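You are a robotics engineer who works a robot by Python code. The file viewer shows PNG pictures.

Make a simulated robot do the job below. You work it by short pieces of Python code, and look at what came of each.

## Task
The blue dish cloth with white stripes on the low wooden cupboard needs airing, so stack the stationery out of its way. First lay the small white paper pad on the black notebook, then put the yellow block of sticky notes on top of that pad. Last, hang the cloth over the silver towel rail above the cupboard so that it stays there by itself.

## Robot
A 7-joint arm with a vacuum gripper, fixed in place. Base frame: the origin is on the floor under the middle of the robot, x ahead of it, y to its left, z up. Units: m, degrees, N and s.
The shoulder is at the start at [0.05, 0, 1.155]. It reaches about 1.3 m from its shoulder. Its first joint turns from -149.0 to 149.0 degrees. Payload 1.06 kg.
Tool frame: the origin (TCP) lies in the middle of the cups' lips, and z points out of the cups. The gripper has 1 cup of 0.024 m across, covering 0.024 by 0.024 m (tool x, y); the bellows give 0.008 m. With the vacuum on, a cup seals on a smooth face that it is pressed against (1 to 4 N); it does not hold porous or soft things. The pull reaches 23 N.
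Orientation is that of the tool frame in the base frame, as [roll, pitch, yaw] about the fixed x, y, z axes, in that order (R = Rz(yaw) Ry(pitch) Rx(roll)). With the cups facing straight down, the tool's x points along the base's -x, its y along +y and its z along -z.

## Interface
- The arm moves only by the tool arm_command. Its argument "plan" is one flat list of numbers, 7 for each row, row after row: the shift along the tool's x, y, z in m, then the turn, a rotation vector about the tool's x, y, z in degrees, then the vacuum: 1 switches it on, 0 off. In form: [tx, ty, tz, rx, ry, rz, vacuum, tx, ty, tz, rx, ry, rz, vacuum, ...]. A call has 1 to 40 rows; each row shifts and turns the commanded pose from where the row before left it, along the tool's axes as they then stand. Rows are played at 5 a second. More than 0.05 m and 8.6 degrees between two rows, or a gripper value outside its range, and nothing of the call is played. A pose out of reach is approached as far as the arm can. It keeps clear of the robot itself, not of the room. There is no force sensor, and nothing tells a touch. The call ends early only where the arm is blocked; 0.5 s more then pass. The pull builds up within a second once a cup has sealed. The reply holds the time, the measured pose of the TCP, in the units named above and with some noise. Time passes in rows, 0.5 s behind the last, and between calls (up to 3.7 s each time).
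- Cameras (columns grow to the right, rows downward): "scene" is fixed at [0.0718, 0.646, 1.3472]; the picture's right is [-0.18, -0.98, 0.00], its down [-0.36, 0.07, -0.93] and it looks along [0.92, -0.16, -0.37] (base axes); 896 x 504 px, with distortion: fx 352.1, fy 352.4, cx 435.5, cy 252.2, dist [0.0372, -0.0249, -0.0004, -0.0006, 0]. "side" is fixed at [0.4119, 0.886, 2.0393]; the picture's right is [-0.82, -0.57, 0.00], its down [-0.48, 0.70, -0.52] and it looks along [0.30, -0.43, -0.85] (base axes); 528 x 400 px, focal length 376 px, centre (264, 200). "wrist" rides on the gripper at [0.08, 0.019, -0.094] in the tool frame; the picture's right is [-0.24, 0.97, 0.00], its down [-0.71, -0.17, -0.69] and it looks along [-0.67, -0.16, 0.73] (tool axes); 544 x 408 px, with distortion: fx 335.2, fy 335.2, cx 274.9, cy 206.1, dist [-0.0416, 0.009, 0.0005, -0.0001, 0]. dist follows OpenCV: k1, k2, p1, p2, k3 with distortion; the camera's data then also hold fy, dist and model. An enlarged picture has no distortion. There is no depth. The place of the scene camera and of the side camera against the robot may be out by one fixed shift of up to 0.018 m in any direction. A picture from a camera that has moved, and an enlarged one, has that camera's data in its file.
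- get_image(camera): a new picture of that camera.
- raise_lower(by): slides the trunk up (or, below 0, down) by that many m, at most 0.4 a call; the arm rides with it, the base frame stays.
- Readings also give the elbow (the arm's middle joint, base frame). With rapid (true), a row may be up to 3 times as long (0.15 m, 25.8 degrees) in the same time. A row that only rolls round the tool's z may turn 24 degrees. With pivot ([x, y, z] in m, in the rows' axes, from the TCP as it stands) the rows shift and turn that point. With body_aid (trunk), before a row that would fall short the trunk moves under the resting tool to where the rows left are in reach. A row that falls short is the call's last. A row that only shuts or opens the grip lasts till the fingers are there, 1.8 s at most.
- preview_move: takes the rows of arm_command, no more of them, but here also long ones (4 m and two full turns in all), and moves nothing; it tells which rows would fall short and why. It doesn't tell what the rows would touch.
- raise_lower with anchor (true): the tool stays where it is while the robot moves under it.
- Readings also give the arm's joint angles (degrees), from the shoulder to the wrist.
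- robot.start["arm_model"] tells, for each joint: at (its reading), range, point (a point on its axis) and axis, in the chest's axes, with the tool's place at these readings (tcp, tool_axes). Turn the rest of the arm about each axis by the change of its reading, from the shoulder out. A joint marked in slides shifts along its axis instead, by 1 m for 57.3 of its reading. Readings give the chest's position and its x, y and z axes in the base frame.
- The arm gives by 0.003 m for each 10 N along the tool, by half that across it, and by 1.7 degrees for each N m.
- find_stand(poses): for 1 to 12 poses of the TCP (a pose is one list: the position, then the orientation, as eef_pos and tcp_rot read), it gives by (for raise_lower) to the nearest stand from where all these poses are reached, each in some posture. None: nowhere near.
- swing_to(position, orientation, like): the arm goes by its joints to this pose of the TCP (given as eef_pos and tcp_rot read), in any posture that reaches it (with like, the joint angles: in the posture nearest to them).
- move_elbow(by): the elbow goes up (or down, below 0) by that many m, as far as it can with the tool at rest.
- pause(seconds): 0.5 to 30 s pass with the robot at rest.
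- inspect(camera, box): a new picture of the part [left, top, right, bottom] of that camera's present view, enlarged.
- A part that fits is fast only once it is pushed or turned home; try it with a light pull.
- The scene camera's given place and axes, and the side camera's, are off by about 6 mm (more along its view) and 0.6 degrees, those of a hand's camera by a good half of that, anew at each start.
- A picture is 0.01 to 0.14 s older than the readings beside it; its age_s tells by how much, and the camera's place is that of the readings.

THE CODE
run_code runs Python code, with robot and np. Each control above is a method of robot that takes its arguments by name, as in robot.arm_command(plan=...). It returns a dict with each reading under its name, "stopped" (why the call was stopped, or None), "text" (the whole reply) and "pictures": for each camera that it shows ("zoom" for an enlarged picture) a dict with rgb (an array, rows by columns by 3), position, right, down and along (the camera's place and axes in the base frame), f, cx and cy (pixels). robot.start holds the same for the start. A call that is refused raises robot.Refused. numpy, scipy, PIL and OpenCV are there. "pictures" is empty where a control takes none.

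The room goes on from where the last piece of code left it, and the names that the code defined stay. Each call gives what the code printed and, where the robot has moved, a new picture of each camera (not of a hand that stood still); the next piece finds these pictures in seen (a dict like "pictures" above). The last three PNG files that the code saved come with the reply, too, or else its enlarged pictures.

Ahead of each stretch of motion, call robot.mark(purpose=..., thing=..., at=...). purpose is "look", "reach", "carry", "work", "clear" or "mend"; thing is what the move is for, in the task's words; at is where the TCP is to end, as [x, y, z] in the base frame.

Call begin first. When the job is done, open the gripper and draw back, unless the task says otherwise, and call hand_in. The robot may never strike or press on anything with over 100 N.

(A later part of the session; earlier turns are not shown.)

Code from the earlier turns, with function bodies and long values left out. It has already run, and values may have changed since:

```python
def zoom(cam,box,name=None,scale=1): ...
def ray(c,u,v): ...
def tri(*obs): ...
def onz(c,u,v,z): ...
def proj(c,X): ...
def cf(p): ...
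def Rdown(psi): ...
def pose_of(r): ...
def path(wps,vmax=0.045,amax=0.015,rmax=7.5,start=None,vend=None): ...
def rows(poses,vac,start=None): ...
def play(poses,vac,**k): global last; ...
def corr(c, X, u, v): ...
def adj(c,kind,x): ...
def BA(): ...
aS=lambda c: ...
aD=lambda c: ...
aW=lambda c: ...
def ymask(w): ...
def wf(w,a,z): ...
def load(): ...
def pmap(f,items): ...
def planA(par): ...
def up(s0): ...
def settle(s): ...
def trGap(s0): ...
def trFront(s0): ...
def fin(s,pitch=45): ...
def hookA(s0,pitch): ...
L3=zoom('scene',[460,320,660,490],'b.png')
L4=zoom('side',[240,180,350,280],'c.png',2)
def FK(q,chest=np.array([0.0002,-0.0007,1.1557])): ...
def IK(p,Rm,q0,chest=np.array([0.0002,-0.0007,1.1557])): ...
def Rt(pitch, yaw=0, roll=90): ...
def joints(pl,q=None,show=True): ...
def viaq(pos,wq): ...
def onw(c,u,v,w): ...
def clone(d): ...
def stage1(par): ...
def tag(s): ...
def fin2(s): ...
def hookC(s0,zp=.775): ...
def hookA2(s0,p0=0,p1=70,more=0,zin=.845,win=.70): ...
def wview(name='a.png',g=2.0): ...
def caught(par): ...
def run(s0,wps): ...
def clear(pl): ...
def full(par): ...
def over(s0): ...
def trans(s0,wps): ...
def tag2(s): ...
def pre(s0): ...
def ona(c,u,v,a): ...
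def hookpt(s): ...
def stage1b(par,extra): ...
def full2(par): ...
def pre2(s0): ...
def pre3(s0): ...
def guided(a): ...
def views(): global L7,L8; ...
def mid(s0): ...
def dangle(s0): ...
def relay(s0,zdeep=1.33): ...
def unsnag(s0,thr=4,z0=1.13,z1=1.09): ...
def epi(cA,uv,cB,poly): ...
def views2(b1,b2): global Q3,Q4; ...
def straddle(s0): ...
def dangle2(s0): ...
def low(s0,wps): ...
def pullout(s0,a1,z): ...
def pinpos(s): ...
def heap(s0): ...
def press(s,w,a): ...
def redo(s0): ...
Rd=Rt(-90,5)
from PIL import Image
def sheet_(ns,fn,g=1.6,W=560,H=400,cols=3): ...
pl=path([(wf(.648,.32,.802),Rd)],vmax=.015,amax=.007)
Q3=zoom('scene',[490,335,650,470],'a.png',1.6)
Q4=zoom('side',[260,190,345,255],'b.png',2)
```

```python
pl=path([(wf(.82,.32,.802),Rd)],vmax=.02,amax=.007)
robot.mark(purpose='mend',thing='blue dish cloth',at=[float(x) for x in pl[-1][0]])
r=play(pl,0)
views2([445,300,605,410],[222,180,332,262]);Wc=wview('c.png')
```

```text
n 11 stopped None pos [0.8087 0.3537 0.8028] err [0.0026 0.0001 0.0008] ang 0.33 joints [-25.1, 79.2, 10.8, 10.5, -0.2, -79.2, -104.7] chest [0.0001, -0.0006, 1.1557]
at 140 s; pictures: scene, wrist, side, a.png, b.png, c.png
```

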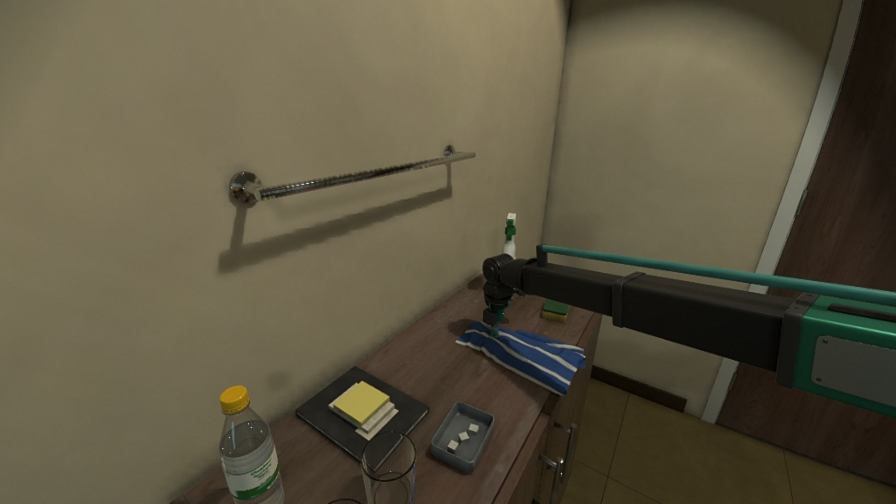

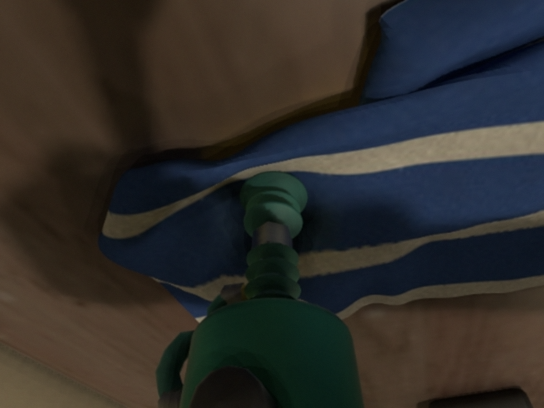

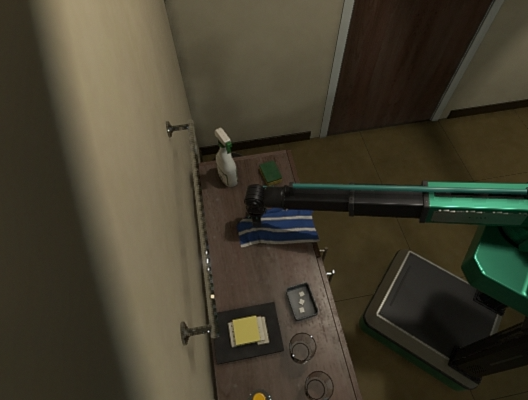

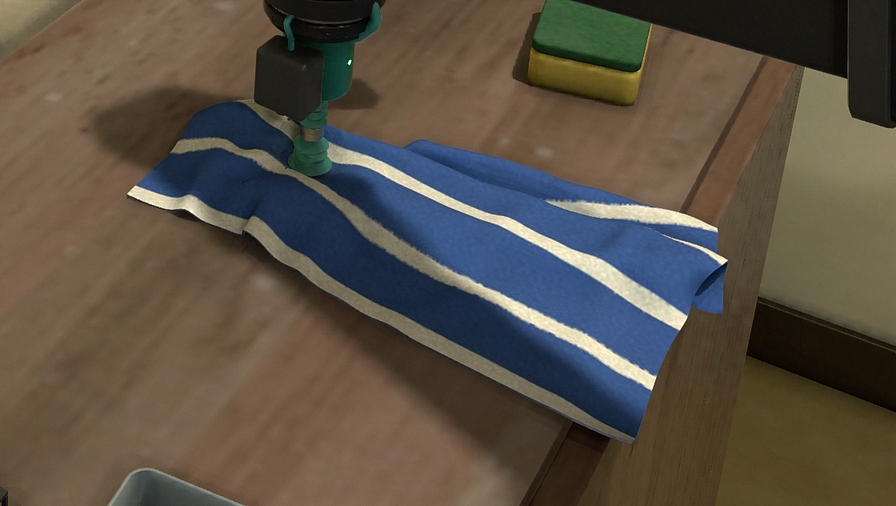

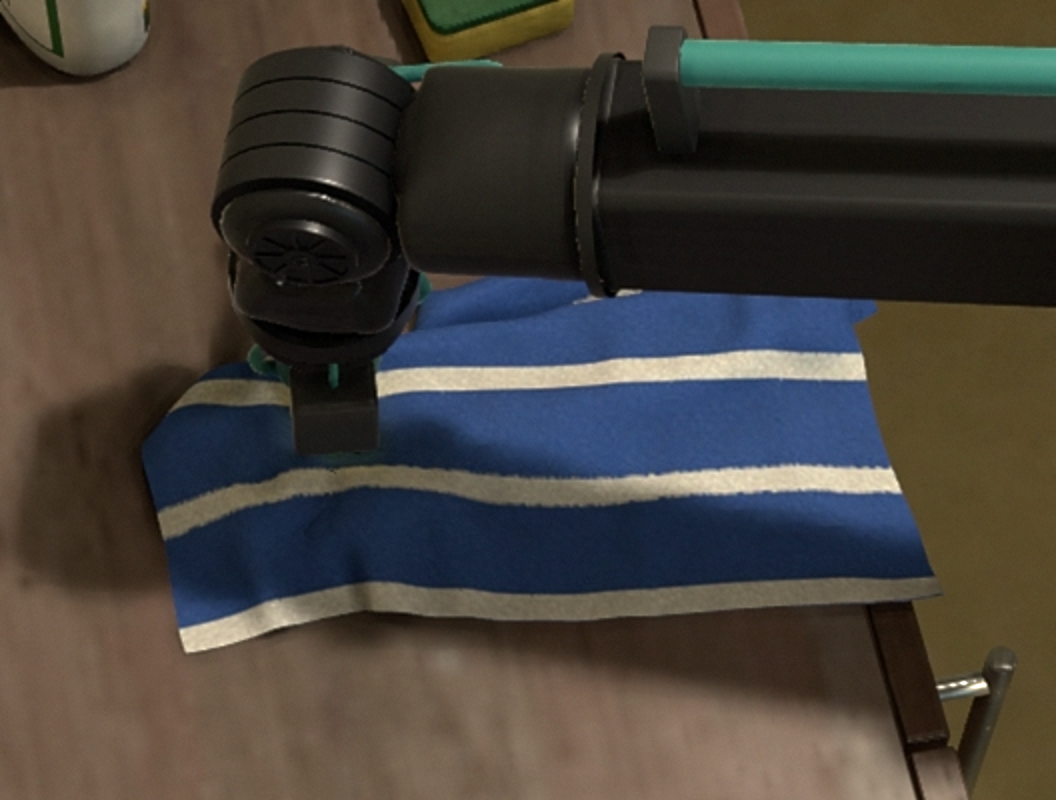

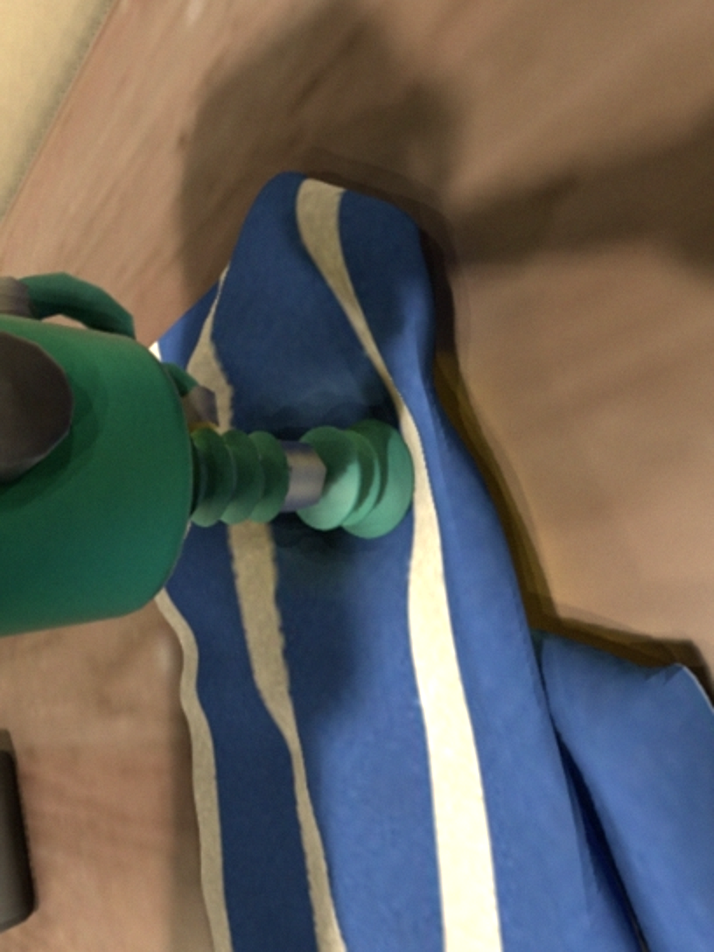

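```python
Z1_=zoom('scene',[535,325,600,385],'a.png',1.6);Image.open('a.png').point(lambda v:min(255,int(v*2))).save('a.png')
Z2_=zoom('wrist',[330,0,544,160],'b.png',1.8);Image.open('b.png').point(lambda v:min(255,int(v*2.2))).save('b.png')
cS=aS(Q3);cD=aD(Q4)
for nm,s in [('rearL',(128,195)),('frontL',(635,443)),('st3 front',(683,322)),('st4 front',(727,262)),('right rear',(415,142)),('right front',(718,230)),('st5 start',(547,202))]:
    print(nm,np.round(cf(onz(cS,*s,.81)),3))
```

```text
rearL [0.886 0.229 0.81 ]
frontL [0.605 0.204 0.81 ]
st3 front [0.609 0.298 0.81 ]
st4 front [0.602 0.359 0.81 ]
right rear [0.777 0.367 0.81 ]
right front [0.613 0.383 0.81 ]
st5 start [0.695 0.355 0.81 ]
at 140 s; pictures: a.png, b.png
```

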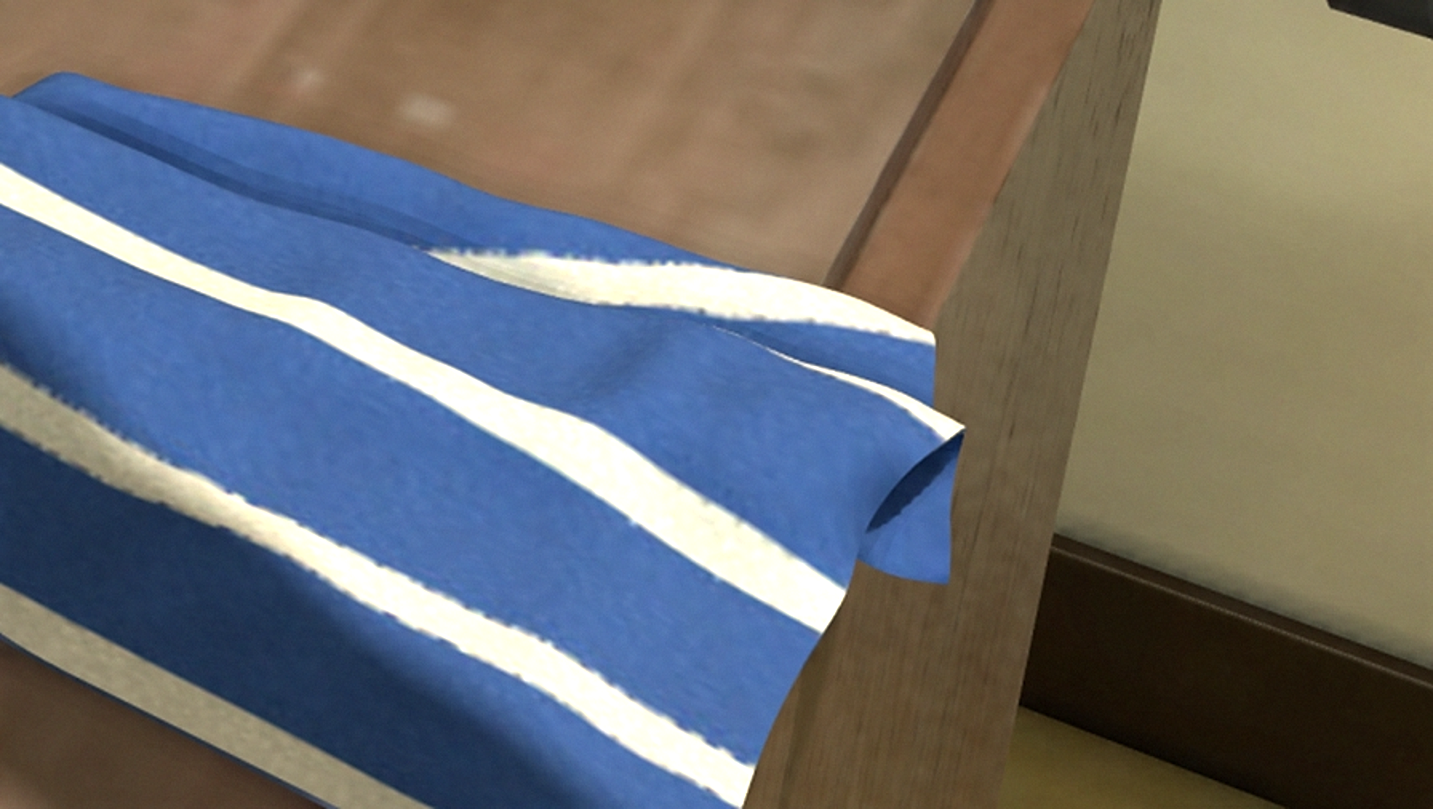

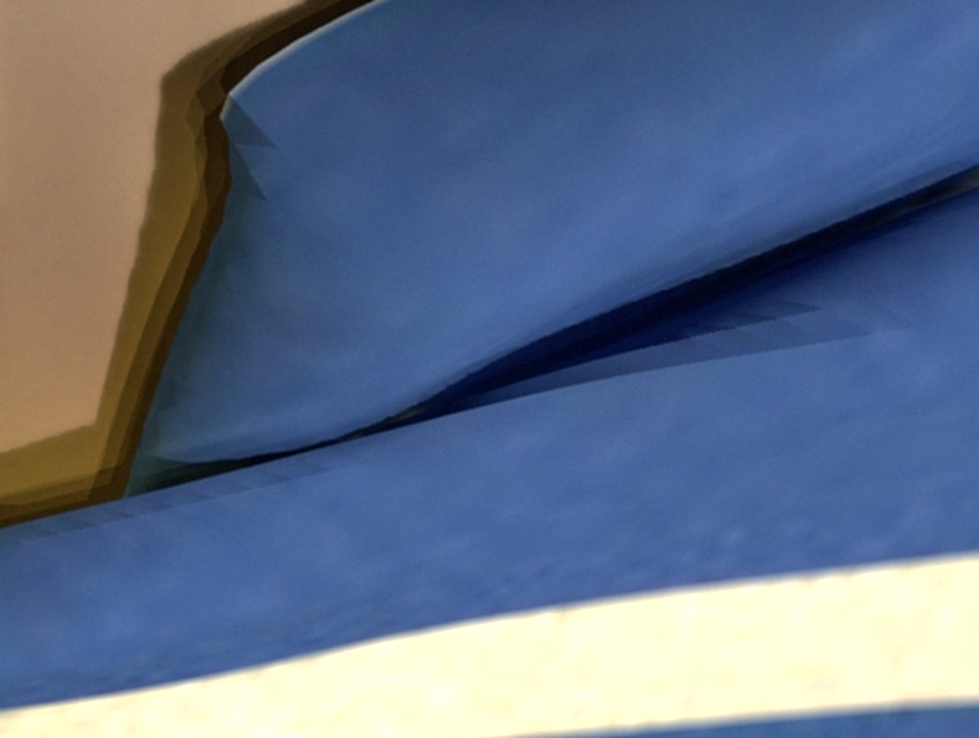

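```python
cW=aW(Wc)
st2=[(172,149),(215,144),(260,158),(310,183),(350,210),(385,240),(430,267),(480,291),(540,320),(600,352),(653,385)]
we=[(128,195),(160,207),(190,211),(215,227),(242,233),(265,245),(300,272),(340,300),(400,335),(480,372),(560,410),(635,443)]
for uv in [(200,291),(320,262),(380,254),(430,238),(490,227),(540,219)]:
    e,X,q=epi(cW,uv,cS,st2);print('st2',np.round(X,3),round(e,4))
for uv in [(345,318),(370,305),(400,305),(440,298),(490,294),(540,290)]:
    e,X,q=epi(cW,uv,cS,we);print('edge',np.round(X,3),round(e,4))
Z1_=zoom('scene',[450,318,515,375],'a.png',1.6);Image.open('a.png').point(lambda v:min(255,int(v*2.2))).save('a.png')
```

```text
st2 [0.865 0.291 0.816] 0.0001
st2 [0.812 0.292 0.814] 0.0003
st2 [0.788 0.287 0.812] 0.0001
st2 [0.767 0.283 0.807] 0.0001
st2 [0.743 0.278 0.803] 0.0
st2 [0.723 0.275 0.802] 0.0003
edge [0.811 0.235 0.809] 0.0001
edge [0.797 0.236 0.805] 0.0003
edge [0.783 0.231 0.805] 0.0
edge [0.762 0.227 0.802] 0.0002
edge [0.737 0.222 0.802] 0.0001
edge [0.713 0.218 0.803] 0.0001
at 140 s; pictures: a.png
```

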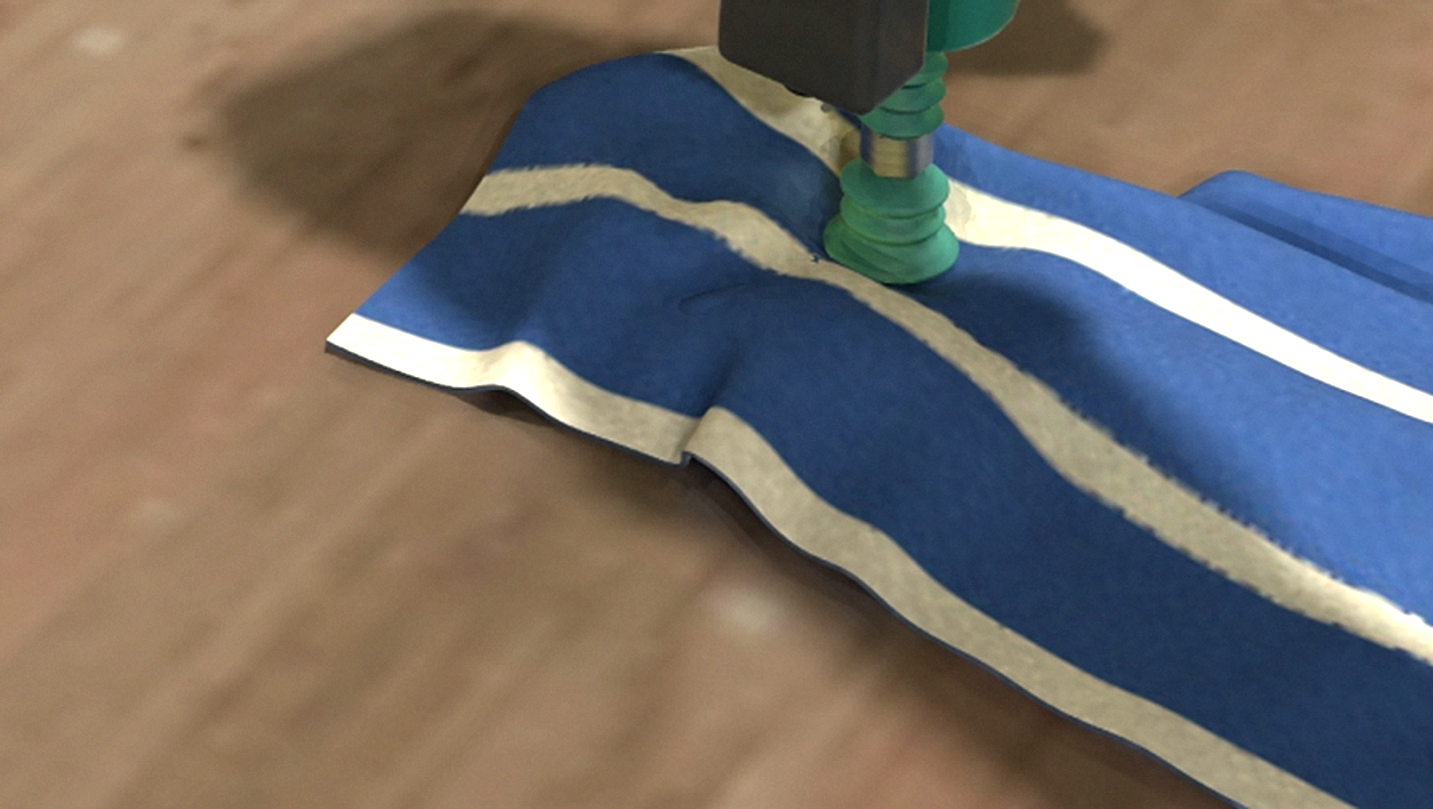

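```python
pl1=path([(wf(.819,.318,.826),Rd),(wf(.80,.285,.838),Rd),(wf(.777,.249,.822),Rd),(wf(.775,.246,.798),Rd)],vmax=.03,amax=.012,vend=.006)
pl2=path([(wf(.79,.115,.798),Rd)],vmax=.018,amax=.007,start=pl1[-1])
pl=pl1+[pl1[-1]]+pl2
js=joints(pl,show=False);print(np.round(js[-1]),clear(pl))
robot.mark(purpose='mend',thing='blue dish cloth',at=[float(x) for x in pl[-1][0]])
r=play(pl,0)
views2([430,305,600,420],[215,195,335,285]);Wc=wview('c.png')
```

```text
[-39.  78.   9.   8.   0. -78. -91.] [0.035  0.1882 0.2271]
n 17 stopped None pos [0.6405 0.4776 0.799 ] err [0.0006 0.0003 0.001 ] ang 0.33 joints [-39.0, 77.9, 8.6, 8.4, -0.2, -77.9, -90.8] chest [0.0001, -0.0007, 1.1557]
at 144 s; pictures: scene, wrist, side, a.png, b.png, c.png
```

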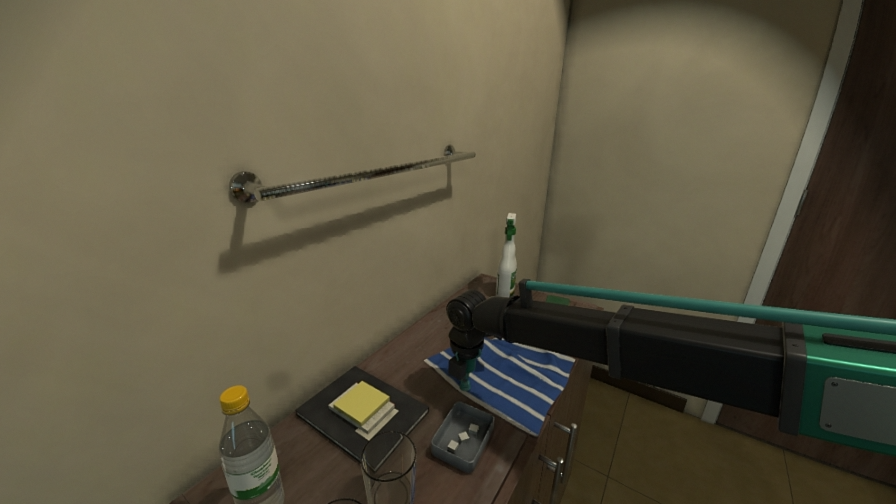

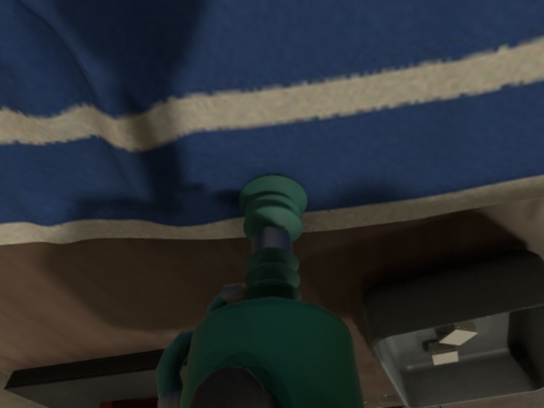

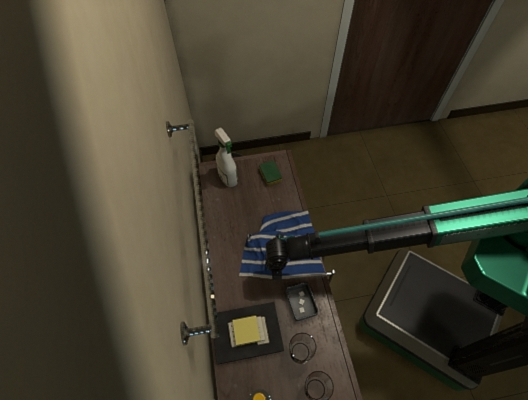

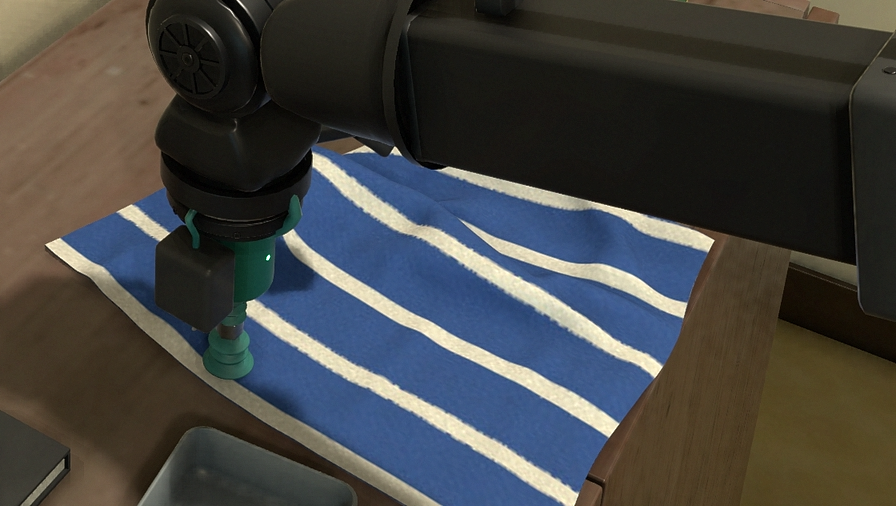

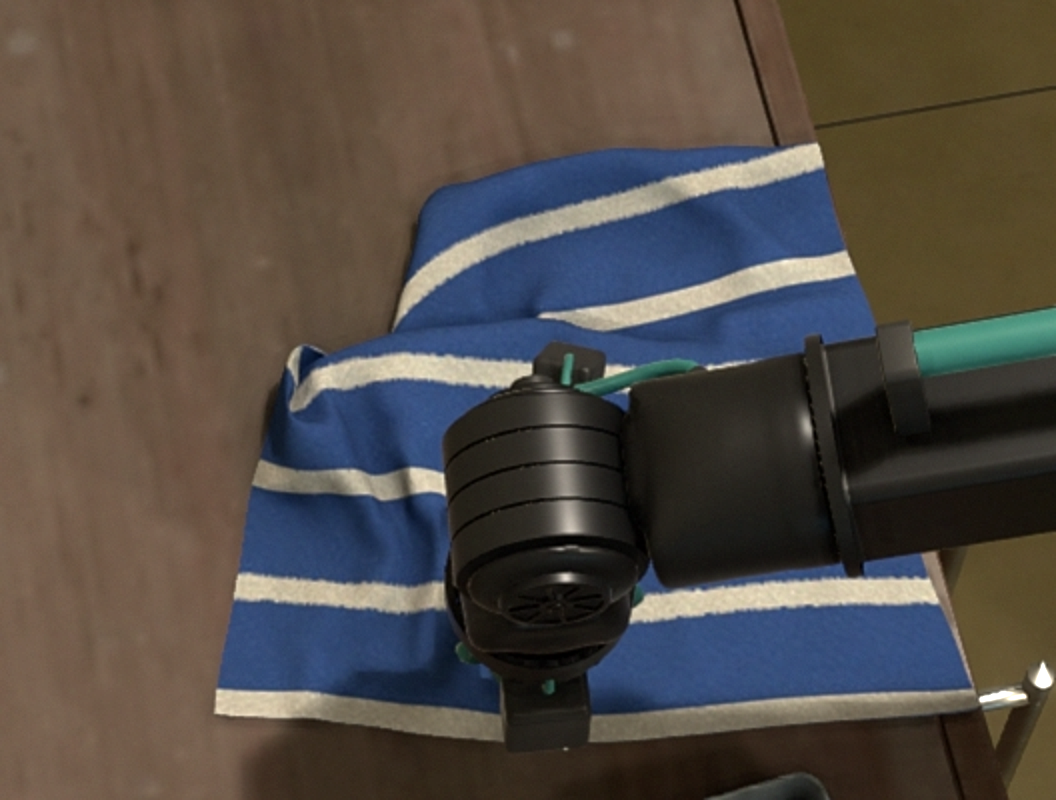

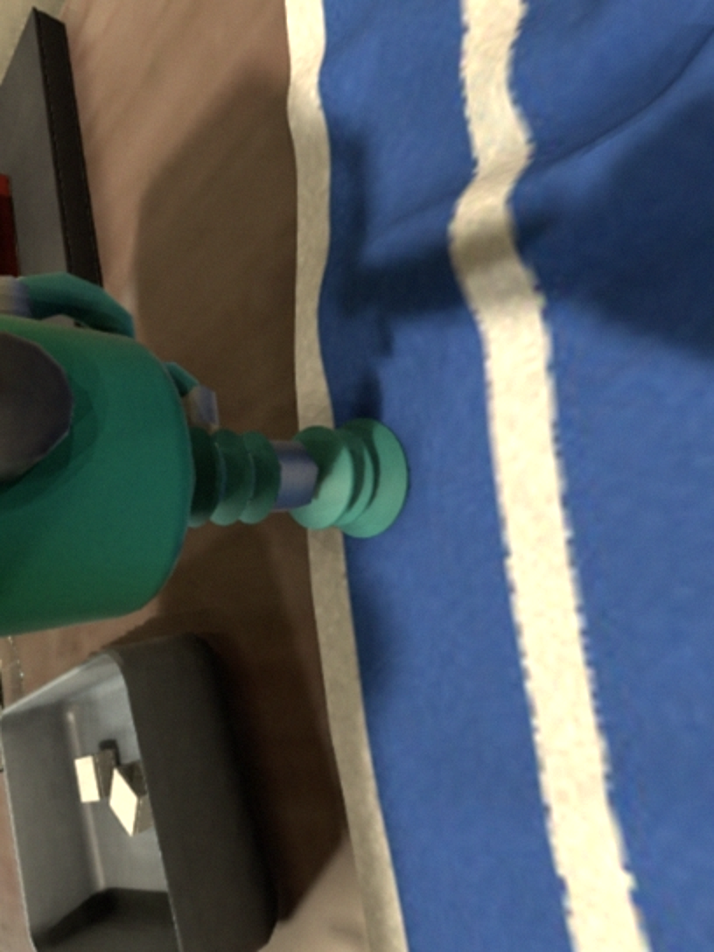

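```python
Z2_=zoom('side',[235,200,315,260],'b.png',2.4);Image.open('b.png').point(lambda v:min(255,int(v*1.9))).save('b.png')
cD=aD(Q4)
for nm,s in [('rearL',(216,714)),('frontL',(980,710)),('st2r',(237,585)),('st3r',(257,472)),('st4r',(300,348)),('st6 under',(397,328)),('rr',(435,190)),('mid right',(620,150)),('front right',(820,145)),('st5f',(852,263)),('st5 under',(540,316)),('st6mid',(560,222))]:
    print(nm,np.round(cf(onz(cD,s[0]/2,s[1]/2,.806)),3))
```

```text
rearL [0.914 0.131 0.806]
frontL [0.619 0.077 0.806]
st2r [0.897 0.183 0.806]
st3r [0.882 0.231 0.806]
st4r [0.855 0.283 0.806]
st6 under [0.814 0.285 0.806]
rr [0.786 0.347 0.806]
mid right [0.703 0.351 0.806]
front right [0.618 0.337 0.806]
st5f [0.619 0.279 0.806]
st5 under [0.754 0.279 0.806]
st6mid [0.736 0.321 0.806]
at 144 s; pictures: b.png
```

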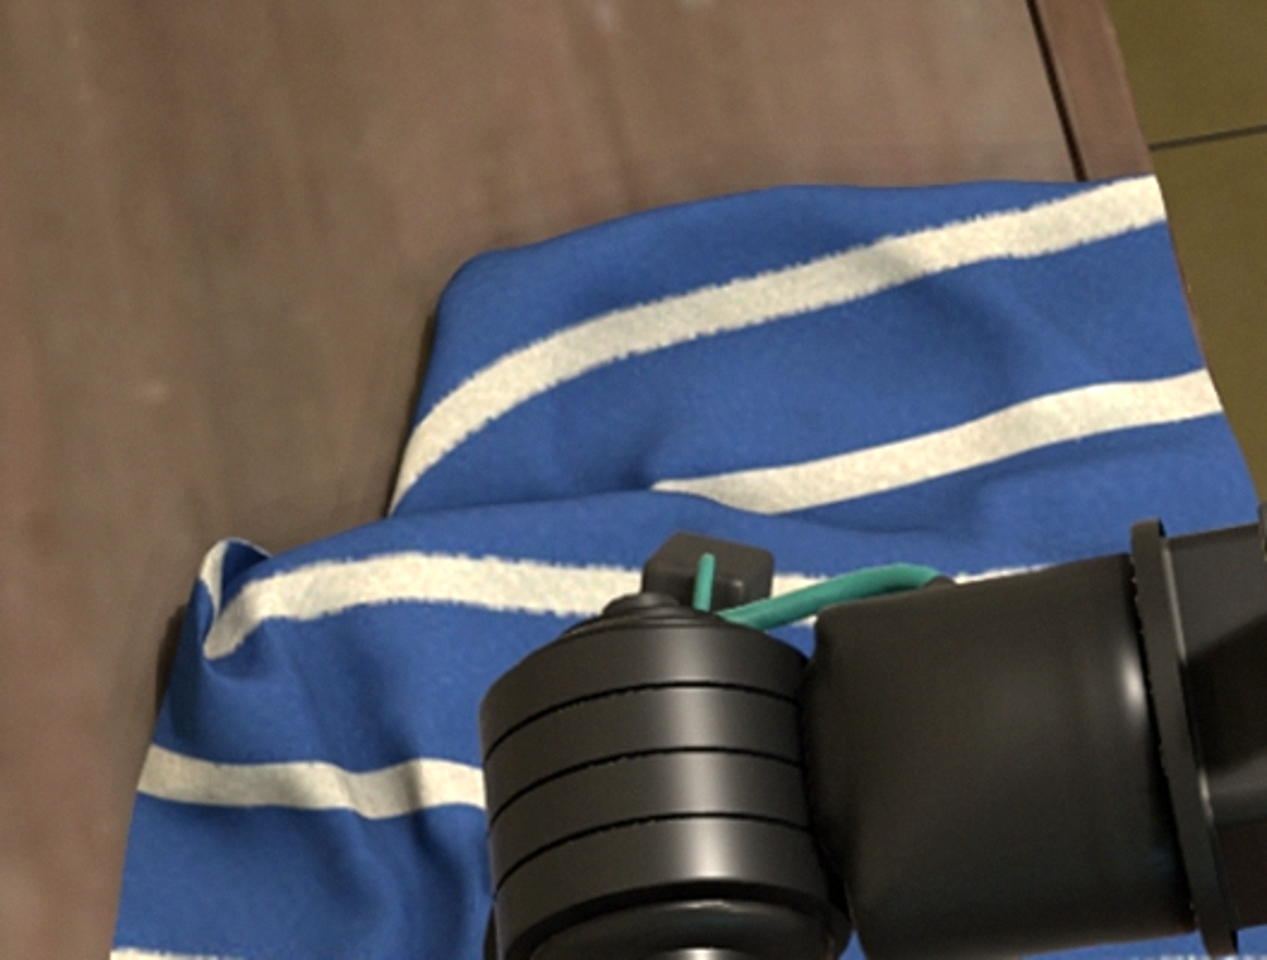

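```python
pl1=path([(wf(.789,.118,.824),Rd),(wf(.783,.18,.845),Rd),(wf(.772,.29,.845),Rd),(wf(.767,.328,.826),Rd),(wf(.766,.33,.7995),Rd)],vmax=.042,amax=.014,vend=.006)
pl2=path([(wf(.775,.438,.7995),Rd)],vmax=.018,amax=.007,start=pl1[-1])
pl=pl1+[pl1[-1]]+pl2
js=joints(pl,show=False);print(np.round(js[-1]),clear(pl))
p,R=pl[-1];print('cam',np.round(cf(p+R@np.array([.088,.021,-.102])),3))
robot.mark(purpose='mend',thing='blue dish cloth',at=[float(x) for x in pl[-1][0]])
r=play(pl,0)
views2([435,300,605,415],[215,175,335,270]);Wc=wview('c.png')
```

```text
[ -16.   79.   12.   10.   -0.  -79. -114.] [0.0365 0.2182 0.2382]
cam [0.746 0.524 0.902]
n 19 stopped None pos [0.8585 0.2395 0.8013] err [0.0008 0.0012 0.0018] ang 0.33 joints [-16.5, 79.2, 11.0, 10.7, -0.1, -79.1, -113.3] chest [0.0002, -0.0006, 1.1557]
at 148 s; pictures: scene, wrist, side, a.png, b.png, c.png
```

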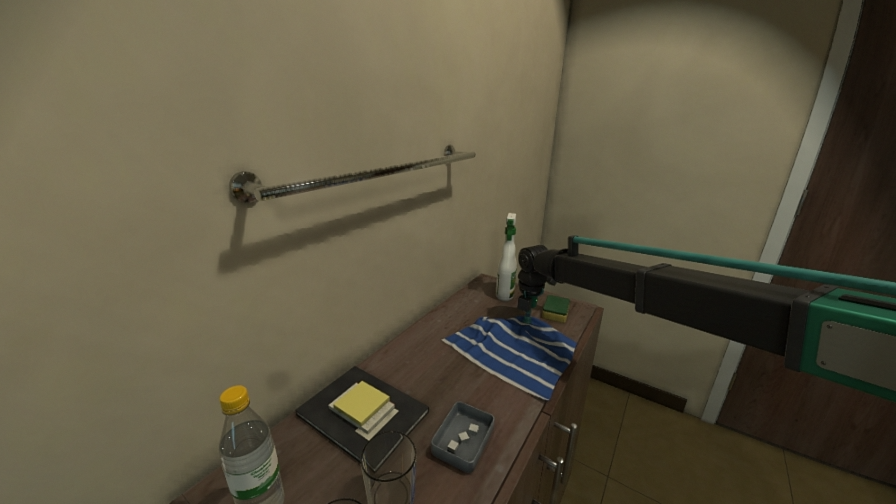

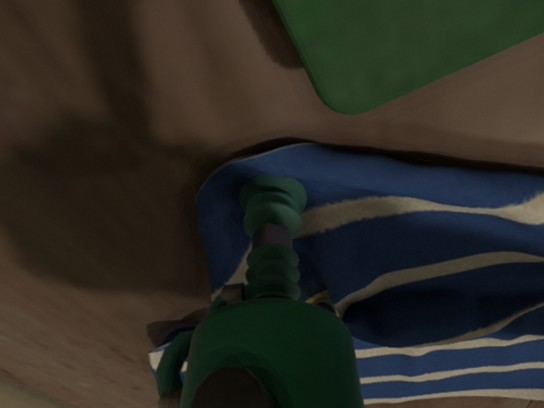

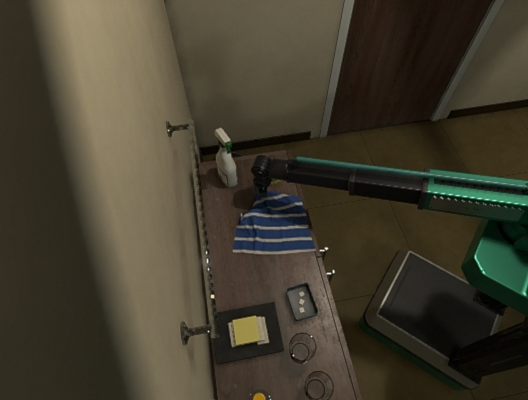

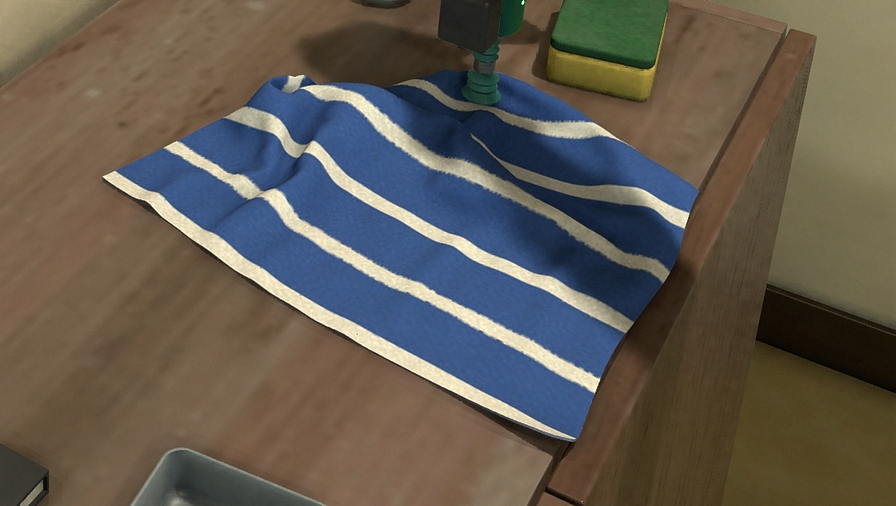

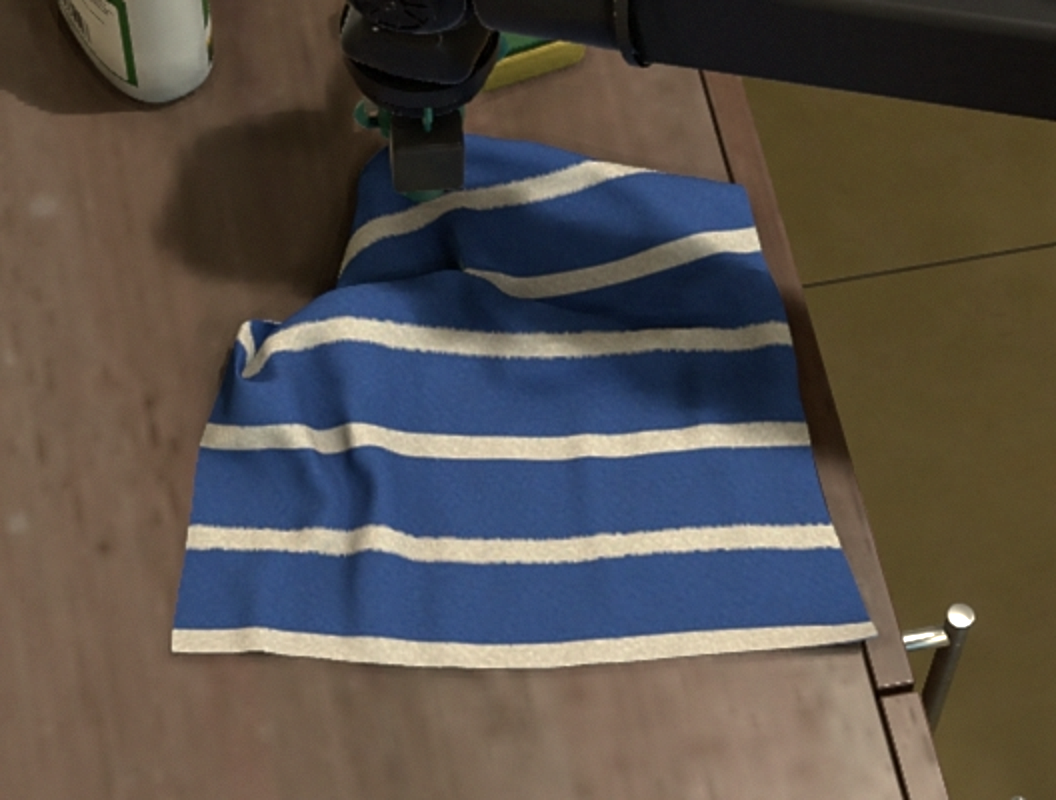

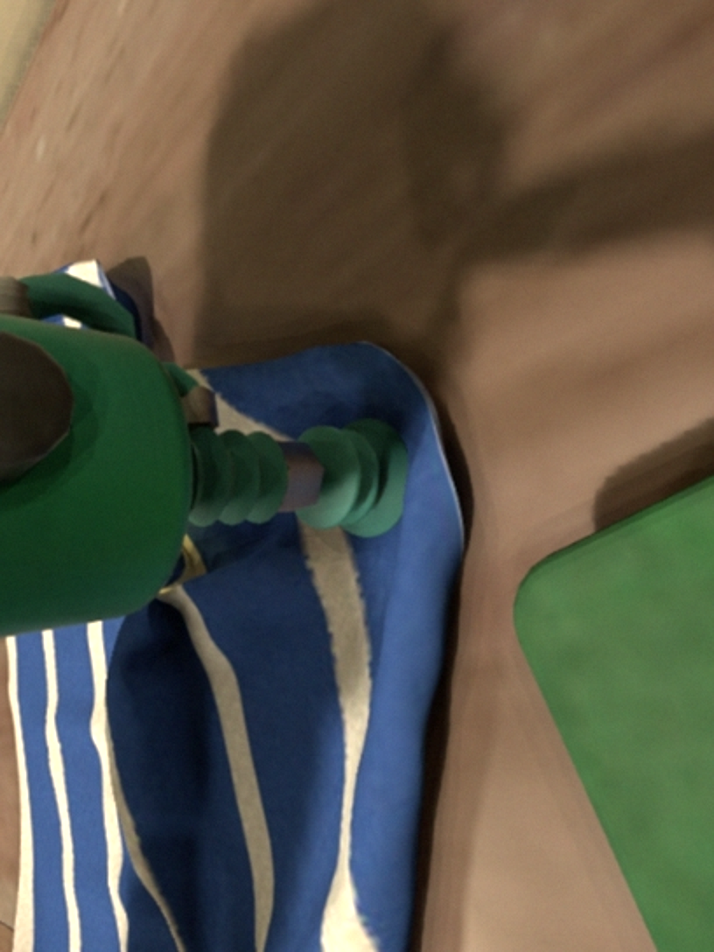

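```python
cD=aD(Q4);cS=aS(Q3)
for nm,s,d in [('rearL',(103,178),(172,652)),('frontL',(575,440),(877,636)),('st2f',(596,385),(837,536)),('st3f',(630,326),(808,433)),('st4f',(667,275),(788,333)),('st5f',(686,222),(757,239)),('fr',(697,190),(745,186)),('st2r',(170,145),(189,538)),('st3r',(237,112),(204,435)),('st4r',(298,77),(248,324))]:
    X,e=tri((cS,*s),(cD,d[0]/2,d[1]/2));print(nm,np.round(cf(X),3),np.round(e,4))
cS3=aS(L3);cD4=aD(L4)
for nm,d in [('rearL',(168,331)),('st4r',(125,182)),('rearR',(104,52)),('cup',(288,157))]:
    print('first run',nm,np.round(cf(onz(cD4,*d,.803)),3))
```

```text
rearL [0.925 0.223 0.803] [0.0001 0.0001]
frontL [0.63  0.171 0.813] [0.0008 0.0008]
st2f [0.634 0.222 0.804] [0.0007 0.0007]
st3f [0.633 0.274 0.803] [0.0002 0.0002]
st4f [0.629 0.326 0.803] [0.0001 0.0001]
st5f [0.632 0.374 0.806] [0.0004 0.0004]
fr [0.633 0.399 0.813] [0.0011 0.0011]
st2r [0.91  0.275 0.803] [0.0002 0.0002]
st3r [0.894 0.325 0.804] [0.0022 0.0022]
st4r [0.87  0.365 0.82 ] [0.0016 0.0016]
first run rearL [0.798 0.159 0.803]
first run st4r [0.808 0.312 0.803]
first run rearR [0.802 0.458 0.803]
first run cup [0.652 0.309 0.803]
at 148 s; pictures: none, as the robot has not moved
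```

```python
pl1=path([(wf(.776,.436,.826),Rd),(wf(.783,.39,.848),Rd),(wf(.792,.325,.846),Rd),(wf(.795,.292,.825),Rd),(wf(.795,.29,.798),Rd)],vmax=.04,amax=.014,vend=.006)
pl2=path([(wf(.648,.283,.798),Rd)],vmax=.016,amax=.007,start=pl1[-1])
pl=pl1+[pl1[-1]]+pl2
js=joints(pl,show=False);print(np.round(js[-1]),clear(pl))
robot.mark(purpose='mend',thing='blue dish cloth',at=[float(x) for x in pl[-1][0]])
r=play(pl,0)
Wc=wview('c.png');views2([470,315,640,440],[235,175,355,270])
```

```text
[ -23.   76.    6.    5.   -0.  -76. -107.] [0.035  0.213  0.2322]
n 20 stopped None pos [0.6603 0.2592 0.7985] err [0.002  0.0011 0.0005] ang 0.33 joints [-23.1, 76.1, 5.9, 5.7, -0.2, -76.1, -106.7] chest [0.0001, -0.0006, 1.1557]
at 153 s; pictures: scene, wrist, side, c.png, a.png, b.png
```

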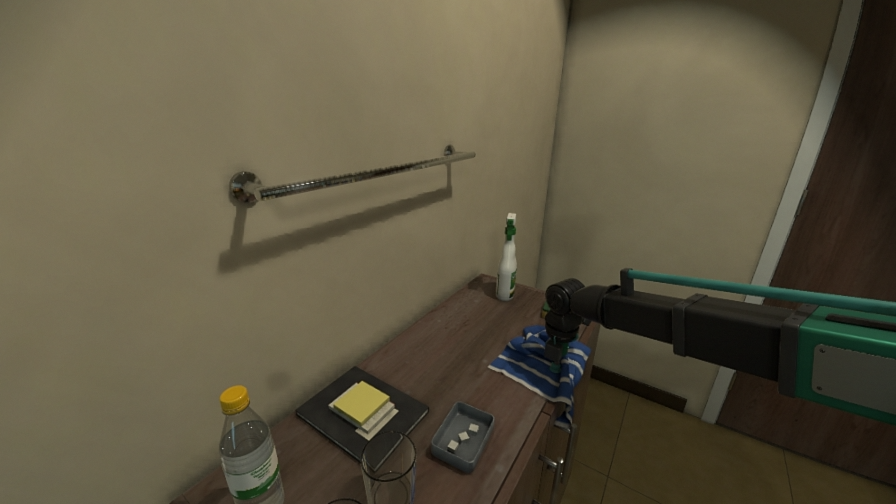

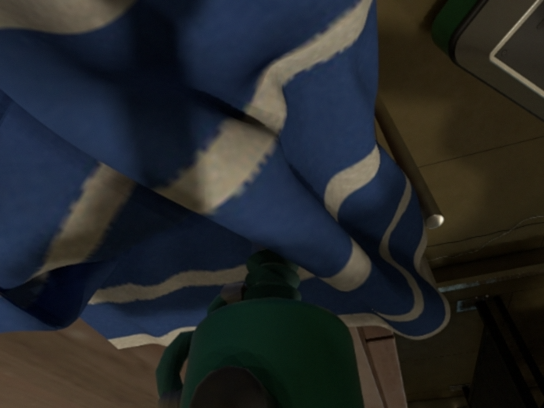

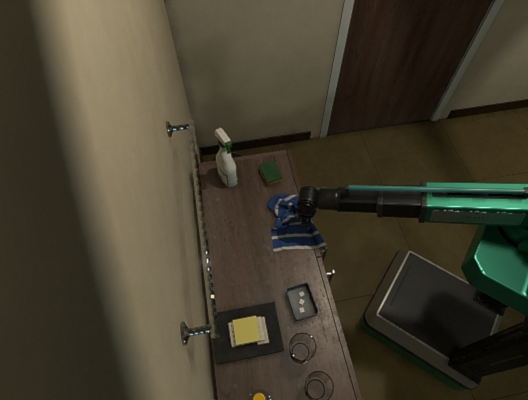

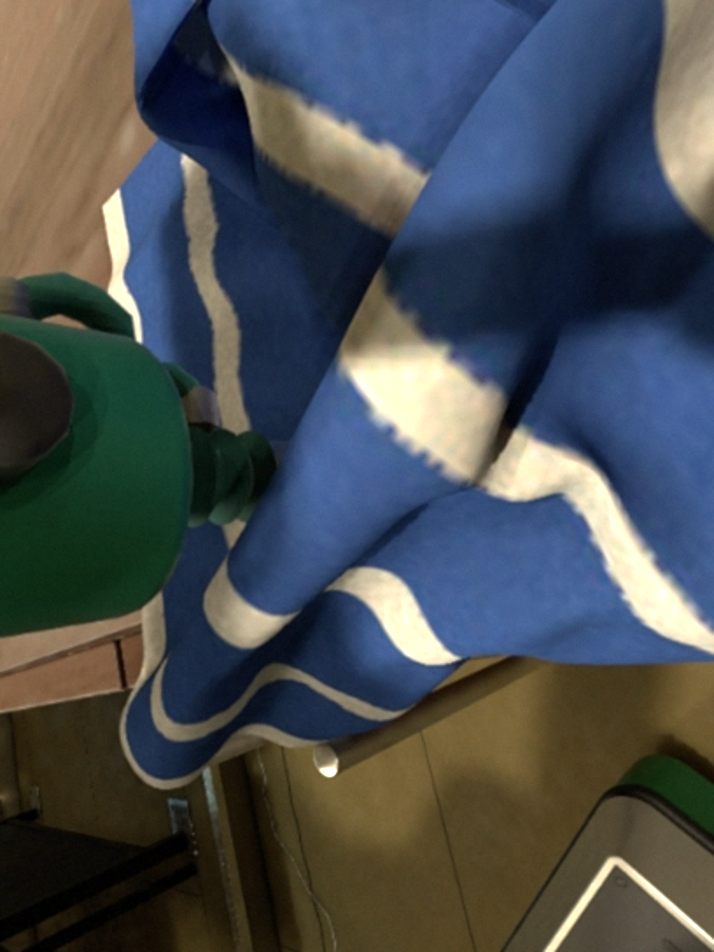

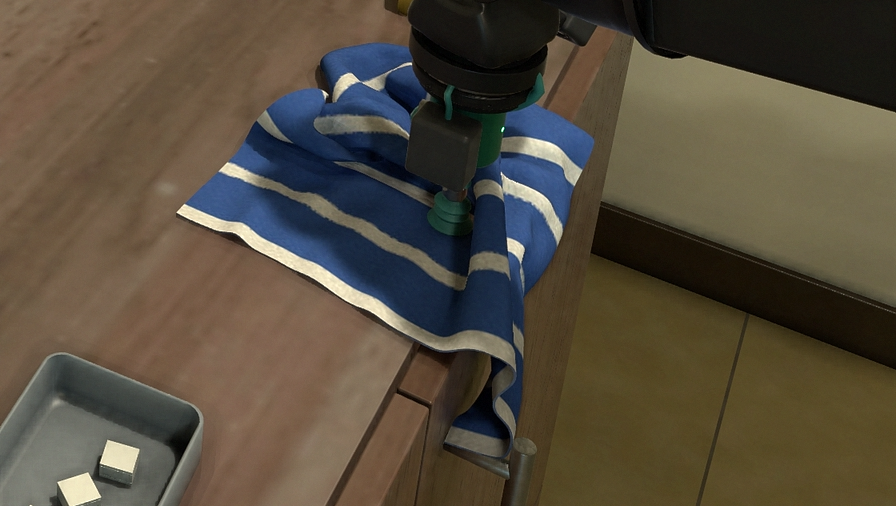

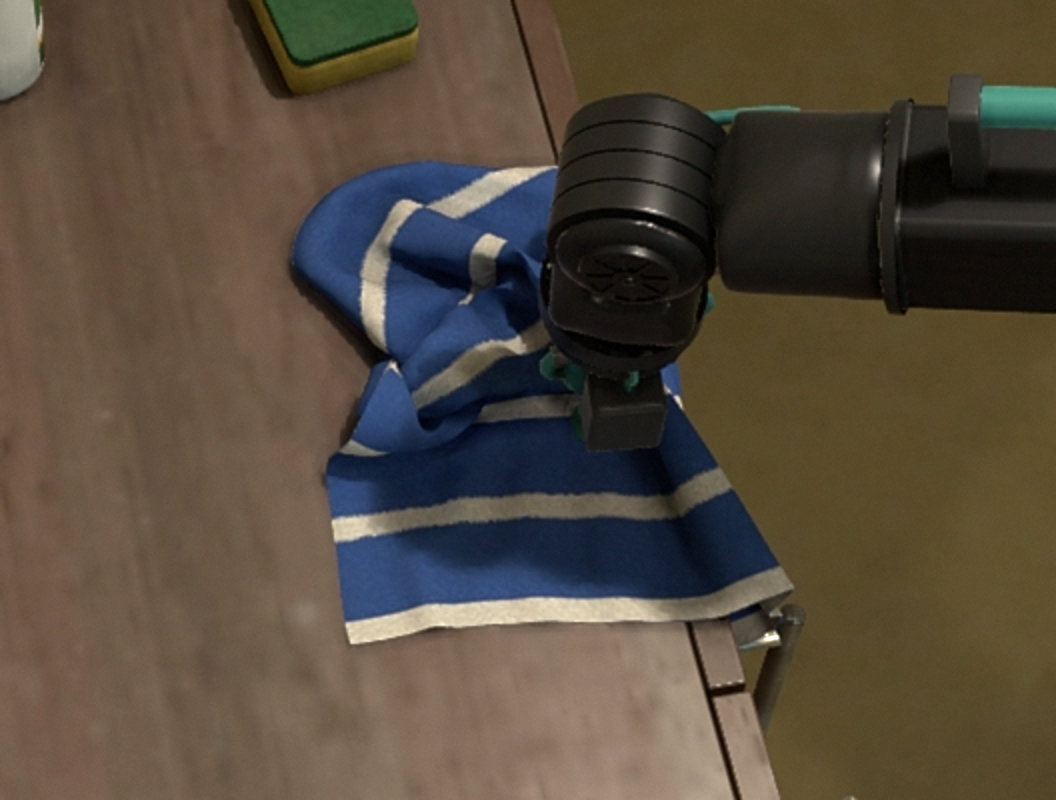

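```python
Z1_=zoom('scene',[505,315,565,360],'a.png',1.6);Image.open('a.png').point(lambda v:min(255,int(v*2.0))).save('a.png')
Z2_=zoom('side',[262,188,322,233],'b.png',2.4);Image.open('b.png').point(lambda v:min(255,int(v*1.9))).save('b.png')
Z3_=zoom('scene',[545,330,610,435],'c.png',1.6);Image.open('c.png').point(lambda v:min(255,int(v*2.0))).save('c.png')
```

```text
at 153 s; pictures: a.png, b.png, c.png
```

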